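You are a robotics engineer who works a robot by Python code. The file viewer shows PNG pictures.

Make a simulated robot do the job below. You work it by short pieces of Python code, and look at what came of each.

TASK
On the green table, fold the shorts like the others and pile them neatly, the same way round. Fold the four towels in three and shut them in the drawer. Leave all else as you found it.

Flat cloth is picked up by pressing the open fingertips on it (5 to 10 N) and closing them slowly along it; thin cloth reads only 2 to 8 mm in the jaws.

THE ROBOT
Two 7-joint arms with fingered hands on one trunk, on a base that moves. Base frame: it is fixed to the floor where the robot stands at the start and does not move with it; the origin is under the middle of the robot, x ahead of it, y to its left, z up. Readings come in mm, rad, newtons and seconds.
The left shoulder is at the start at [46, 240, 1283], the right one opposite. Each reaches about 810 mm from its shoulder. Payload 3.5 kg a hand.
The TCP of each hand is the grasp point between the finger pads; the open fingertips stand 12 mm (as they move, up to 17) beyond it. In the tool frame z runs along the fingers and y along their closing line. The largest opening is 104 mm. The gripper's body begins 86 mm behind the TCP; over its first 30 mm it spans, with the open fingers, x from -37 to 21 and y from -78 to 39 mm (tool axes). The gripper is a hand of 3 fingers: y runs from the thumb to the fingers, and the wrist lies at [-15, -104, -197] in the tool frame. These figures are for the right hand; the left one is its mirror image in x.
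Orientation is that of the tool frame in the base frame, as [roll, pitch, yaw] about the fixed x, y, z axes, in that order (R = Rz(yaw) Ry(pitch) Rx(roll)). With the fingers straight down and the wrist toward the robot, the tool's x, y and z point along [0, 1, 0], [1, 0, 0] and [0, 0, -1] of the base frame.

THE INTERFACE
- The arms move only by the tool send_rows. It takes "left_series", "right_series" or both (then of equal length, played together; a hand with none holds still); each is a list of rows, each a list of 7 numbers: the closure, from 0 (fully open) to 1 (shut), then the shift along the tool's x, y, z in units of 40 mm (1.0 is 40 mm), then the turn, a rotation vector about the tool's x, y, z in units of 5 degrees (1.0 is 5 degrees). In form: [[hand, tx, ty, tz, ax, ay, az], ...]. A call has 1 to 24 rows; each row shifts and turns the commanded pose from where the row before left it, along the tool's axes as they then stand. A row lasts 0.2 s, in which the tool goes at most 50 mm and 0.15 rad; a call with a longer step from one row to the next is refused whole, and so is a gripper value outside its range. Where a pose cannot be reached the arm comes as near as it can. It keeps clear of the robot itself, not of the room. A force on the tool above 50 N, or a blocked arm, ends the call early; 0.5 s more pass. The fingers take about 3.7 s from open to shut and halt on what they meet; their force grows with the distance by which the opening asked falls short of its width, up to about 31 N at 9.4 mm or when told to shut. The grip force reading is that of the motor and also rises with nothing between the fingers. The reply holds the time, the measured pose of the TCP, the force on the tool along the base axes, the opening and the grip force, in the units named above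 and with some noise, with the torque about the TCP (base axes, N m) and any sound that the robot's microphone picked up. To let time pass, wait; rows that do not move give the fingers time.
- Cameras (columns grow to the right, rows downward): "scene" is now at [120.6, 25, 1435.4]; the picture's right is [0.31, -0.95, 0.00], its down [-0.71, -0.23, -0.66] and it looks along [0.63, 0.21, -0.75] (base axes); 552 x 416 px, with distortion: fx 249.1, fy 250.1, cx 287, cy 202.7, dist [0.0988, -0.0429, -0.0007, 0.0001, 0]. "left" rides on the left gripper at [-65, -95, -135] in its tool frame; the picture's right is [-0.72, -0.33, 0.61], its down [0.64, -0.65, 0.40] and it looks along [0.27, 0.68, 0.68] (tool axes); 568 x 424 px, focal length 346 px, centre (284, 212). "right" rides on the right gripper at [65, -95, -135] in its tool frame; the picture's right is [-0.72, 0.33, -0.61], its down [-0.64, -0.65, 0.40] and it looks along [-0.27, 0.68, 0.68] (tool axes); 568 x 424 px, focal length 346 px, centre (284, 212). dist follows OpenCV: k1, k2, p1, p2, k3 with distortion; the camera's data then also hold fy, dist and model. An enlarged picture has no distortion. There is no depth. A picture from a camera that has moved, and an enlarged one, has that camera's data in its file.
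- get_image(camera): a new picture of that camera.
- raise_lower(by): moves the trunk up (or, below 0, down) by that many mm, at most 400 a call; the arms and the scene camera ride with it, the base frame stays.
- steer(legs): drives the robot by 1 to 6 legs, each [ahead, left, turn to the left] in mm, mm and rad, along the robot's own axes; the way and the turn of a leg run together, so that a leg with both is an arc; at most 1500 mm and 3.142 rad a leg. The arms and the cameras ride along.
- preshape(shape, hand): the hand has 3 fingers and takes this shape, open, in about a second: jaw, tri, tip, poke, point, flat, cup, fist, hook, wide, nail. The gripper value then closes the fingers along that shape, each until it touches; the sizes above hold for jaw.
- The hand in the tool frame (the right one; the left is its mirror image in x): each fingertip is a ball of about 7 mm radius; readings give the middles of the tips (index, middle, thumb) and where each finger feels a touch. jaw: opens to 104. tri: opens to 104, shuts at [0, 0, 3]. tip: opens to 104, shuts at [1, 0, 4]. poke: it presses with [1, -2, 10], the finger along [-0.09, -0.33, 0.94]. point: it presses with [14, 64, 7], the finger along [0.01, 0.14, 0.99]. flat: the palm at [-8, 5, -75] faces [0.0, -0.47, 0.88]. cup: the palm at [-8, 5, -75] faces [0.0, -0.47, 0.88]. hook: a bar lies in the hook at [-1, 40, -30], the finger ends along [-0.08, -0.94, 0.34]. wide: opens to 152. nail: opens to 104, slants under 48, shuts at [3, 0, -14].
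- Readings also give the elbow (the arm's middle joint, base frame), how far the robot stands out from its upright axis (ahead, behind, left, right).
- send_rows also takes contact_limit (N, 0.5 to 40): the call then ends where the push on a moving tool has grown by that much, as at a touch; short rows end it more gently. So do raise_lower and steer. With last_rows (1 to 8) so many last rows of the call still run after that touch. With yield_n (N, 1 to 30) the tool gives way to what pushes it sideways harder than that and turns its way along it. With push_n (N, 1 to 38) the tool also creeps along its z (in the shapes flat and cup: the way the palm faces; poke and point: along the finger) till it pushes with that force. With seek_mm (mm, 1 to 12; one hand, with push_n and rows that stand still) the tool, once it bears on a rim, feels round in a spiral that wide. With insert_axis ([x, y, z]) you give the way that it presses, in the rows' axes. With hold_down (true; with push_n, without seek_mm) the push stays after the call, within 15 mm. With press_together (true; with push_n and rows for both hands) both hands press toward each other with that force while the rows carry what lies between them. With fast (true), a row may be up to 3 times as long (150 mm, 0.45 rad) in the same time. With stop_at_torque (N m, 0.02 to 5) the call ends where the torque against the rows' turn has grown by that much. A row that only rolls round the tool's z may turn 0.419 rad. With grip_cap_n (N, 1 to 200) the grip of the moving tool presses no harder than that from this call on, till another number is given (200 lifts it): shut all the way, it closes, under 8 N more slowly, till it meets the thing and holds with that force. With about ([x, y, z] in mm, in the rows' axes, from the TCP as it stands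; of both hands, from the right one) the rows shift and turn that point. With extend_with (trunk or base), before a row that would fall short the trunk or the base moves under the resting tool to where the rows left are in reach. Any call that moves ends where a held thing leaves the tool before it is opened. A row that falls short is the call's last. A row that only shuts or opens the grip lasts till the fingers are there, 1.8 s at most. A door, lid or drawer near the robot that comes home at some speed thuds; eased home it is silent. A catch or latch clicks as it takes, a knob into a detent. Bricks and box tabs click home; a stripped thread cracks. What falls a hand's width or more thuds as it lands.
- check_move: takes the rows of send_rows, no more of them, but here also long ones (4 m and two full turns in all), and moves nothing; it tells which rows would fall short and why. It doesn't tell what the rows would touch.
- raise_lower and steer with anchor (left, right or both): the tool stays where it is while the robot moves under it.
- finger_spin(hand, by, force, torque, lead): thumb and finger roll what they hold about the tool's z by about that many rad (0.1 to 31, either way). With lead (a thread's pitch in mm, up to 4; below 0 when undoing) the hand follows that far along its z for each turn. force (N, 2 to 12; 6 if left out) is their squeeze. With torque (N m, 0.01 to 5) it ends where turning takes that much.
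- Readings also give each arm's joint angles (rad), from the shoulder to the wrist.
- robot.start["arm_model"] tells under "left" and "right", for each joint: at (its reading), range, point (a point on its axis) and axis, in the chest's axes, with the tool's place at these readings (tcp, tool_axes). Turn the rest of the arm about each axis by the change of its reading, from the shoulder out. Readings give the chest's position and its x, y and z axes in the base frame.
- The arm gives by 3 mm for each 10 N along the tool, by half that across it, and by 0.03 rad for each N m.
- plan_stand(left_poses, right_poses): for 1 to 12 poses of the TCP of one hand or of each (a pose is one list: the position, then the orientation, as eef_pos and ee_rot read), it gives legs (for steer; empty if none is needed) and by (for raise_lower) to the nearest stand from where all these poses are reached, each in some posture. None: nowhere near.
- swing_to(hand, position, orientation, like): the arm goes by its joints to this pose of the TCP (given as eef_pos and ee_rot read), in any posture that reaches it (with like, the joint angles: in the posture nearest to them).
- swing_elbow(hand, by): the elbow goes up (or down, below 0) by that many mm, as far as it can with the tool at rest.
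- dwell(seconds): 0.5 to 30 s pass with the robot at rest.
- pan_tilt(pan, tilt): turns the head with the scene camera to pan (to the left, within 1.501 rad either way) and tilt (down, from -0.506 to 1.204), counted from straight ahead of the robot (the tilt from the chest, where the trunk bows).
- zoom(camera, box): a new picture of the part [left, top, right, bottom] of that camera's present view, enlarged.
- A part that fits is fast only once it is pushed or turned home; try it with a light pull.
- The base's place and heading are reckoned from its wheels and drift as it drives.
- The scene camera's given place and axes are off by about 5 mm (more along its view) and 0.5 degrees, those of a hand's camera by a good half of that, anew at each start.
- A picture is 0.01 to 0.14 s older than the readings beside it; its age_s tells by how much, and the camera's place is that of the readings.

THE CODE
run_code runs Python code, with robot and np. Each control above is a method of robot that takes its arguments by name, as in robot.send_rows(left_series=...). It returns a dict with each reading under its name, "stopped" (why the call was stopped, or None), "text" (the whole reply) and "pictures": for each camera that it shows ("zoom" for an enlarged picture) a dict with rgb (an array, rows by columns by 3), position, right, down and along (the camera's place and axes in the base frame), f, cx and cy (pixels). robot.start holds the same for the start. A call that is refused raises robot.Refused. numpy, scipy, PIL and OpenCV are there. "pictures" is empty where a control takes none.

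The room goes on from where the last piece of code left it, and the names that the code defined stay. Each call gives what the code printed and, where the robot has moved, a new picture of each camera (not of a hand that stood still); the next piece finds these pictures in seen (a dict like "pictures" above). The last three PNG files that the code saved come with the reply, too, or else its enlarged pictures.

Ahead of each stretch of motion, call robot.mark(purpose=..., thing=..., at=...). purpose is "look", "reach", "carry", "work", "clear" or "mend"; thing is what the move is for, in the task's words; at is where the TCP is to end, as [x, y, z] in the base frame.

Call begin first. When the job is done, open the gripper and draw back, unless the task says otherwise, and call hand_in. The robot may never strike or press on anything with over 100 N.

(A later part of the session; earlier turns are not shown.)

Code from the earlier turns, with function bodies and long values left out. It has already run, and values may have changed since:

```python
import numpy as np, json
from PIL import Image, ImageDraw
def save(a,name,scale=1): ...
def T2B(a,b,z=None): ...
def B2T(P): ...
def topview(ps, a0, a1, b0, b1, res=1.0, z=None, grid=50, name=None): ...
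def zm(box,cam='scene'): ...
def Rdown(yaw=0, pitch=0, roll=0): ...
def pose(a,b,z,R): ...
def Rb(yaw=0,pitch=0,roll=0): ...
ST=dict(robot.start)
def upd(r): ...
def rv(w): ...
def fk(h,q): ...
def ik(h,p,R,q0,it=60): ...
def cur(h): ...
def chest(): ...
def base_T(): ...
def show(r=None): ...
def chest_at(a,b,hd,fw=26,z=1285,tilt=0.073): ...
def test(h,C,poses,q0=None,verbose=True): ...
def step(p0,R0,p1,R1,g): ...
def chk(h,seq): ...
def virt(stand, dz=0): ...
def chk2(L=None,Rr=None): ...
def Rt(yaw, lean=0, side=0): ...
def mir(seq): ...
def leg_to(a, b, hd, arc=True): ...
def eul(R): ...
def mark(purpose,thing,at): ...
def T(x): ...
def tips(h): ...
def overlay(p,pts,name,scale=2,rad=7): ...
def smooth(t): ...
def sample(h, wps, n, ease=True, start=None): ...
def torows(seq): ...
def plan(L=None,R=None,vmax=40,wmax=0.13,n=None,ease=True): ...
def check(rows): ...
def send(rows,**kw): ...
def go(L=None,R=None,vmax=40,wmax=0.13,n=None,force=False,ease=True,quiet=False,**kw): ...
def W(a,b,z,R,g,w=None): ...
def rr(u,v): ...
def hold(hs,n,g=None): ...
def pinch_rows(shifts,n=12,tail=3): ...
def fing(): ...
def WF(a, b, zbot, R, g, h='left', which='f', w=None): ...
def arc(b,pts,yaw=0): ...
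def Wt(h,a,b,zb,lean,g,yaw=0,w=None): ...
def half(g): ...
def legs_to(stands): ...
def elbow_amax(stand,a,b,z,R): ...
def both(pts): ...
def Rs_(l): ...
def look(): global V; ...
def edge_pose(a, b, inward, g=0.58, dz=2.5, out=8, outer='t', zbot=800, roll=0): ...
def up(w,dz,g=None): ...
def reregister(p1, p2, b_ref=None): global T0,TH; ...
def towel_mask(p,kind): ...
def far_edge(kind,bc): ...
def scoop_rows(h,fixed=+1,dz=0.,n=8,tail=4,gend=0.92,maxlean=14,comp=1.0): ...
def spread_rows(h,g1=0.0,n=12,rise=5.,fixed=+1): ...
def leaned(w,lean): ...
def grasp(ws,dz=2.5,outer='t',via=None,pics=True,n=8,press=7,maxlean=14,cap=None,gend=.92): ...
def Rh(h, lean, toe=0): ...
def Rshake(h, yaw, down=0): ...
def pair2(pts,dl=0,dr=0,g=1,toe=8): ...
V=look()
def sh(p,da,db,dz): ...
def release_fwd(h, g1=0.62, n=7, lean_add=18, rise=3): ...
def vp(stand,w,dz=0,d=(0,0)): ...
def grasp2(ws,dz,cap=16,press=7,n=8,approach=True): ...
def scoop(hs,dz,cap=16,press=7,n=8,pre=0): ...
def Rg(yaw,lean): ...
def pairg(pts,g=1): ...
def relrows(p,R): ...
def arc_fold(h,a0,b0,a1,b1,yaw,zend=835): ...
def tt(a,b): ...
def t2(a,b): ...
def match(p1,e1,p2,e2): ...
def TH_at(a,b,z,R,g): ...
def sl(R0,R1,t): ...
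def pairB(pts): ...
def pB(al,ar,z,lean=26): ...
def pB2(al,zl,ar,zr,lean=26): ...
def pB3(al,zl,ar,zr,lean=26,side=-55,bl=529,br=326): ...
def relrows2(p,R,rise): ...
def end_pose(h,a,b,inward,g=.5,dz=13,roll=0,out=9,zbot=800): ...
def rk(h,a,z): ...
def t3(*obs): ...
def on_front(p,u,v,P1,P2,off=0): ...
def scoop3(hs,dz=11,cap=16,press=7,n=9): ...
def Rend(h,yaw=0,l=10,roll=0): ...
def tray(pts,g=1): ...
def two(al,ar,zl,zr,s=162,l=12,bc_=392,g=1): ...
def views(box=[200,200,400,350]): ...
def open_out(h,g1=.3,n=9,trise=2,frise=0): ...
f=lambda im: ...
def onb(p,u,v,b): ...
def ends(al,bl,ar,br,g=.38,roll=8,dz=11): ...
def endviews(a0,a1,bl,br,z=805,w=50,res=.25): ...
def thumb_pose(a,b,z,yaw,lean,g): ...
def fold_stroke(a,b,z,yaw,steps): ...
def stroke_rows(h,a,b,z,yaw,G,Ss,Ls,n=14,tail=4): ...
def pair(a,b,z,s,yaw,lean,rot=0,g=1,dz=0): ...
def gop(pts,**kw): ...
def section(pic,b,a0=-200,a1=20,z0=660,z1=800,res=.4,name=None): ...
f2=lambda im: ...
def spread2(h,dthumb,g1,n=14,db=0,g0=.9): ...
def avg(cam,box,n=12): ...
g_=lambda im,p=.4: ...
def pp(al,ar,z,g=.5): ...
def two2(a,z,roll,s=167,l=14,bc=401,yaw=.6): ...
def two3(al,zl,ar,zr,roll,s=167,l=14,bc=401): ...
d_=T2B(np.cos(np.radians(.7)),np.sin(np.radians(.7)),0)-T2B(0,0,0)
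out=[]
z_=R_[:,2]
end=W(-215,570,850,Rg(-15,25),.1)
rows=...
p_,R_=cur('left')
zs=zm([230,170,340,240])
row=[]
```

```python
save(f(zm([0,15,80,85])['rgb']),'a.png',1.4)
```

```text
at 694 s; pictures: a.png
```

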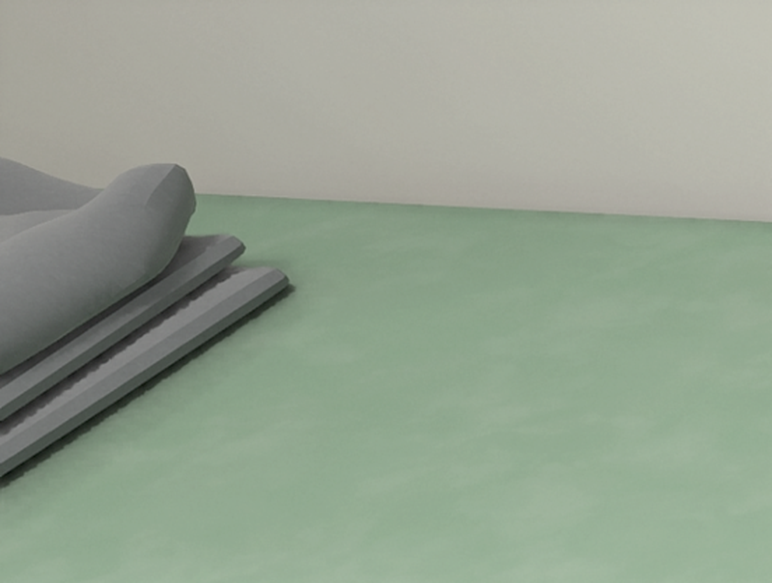

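Request:
hand_in()

```text
Handed in.
```

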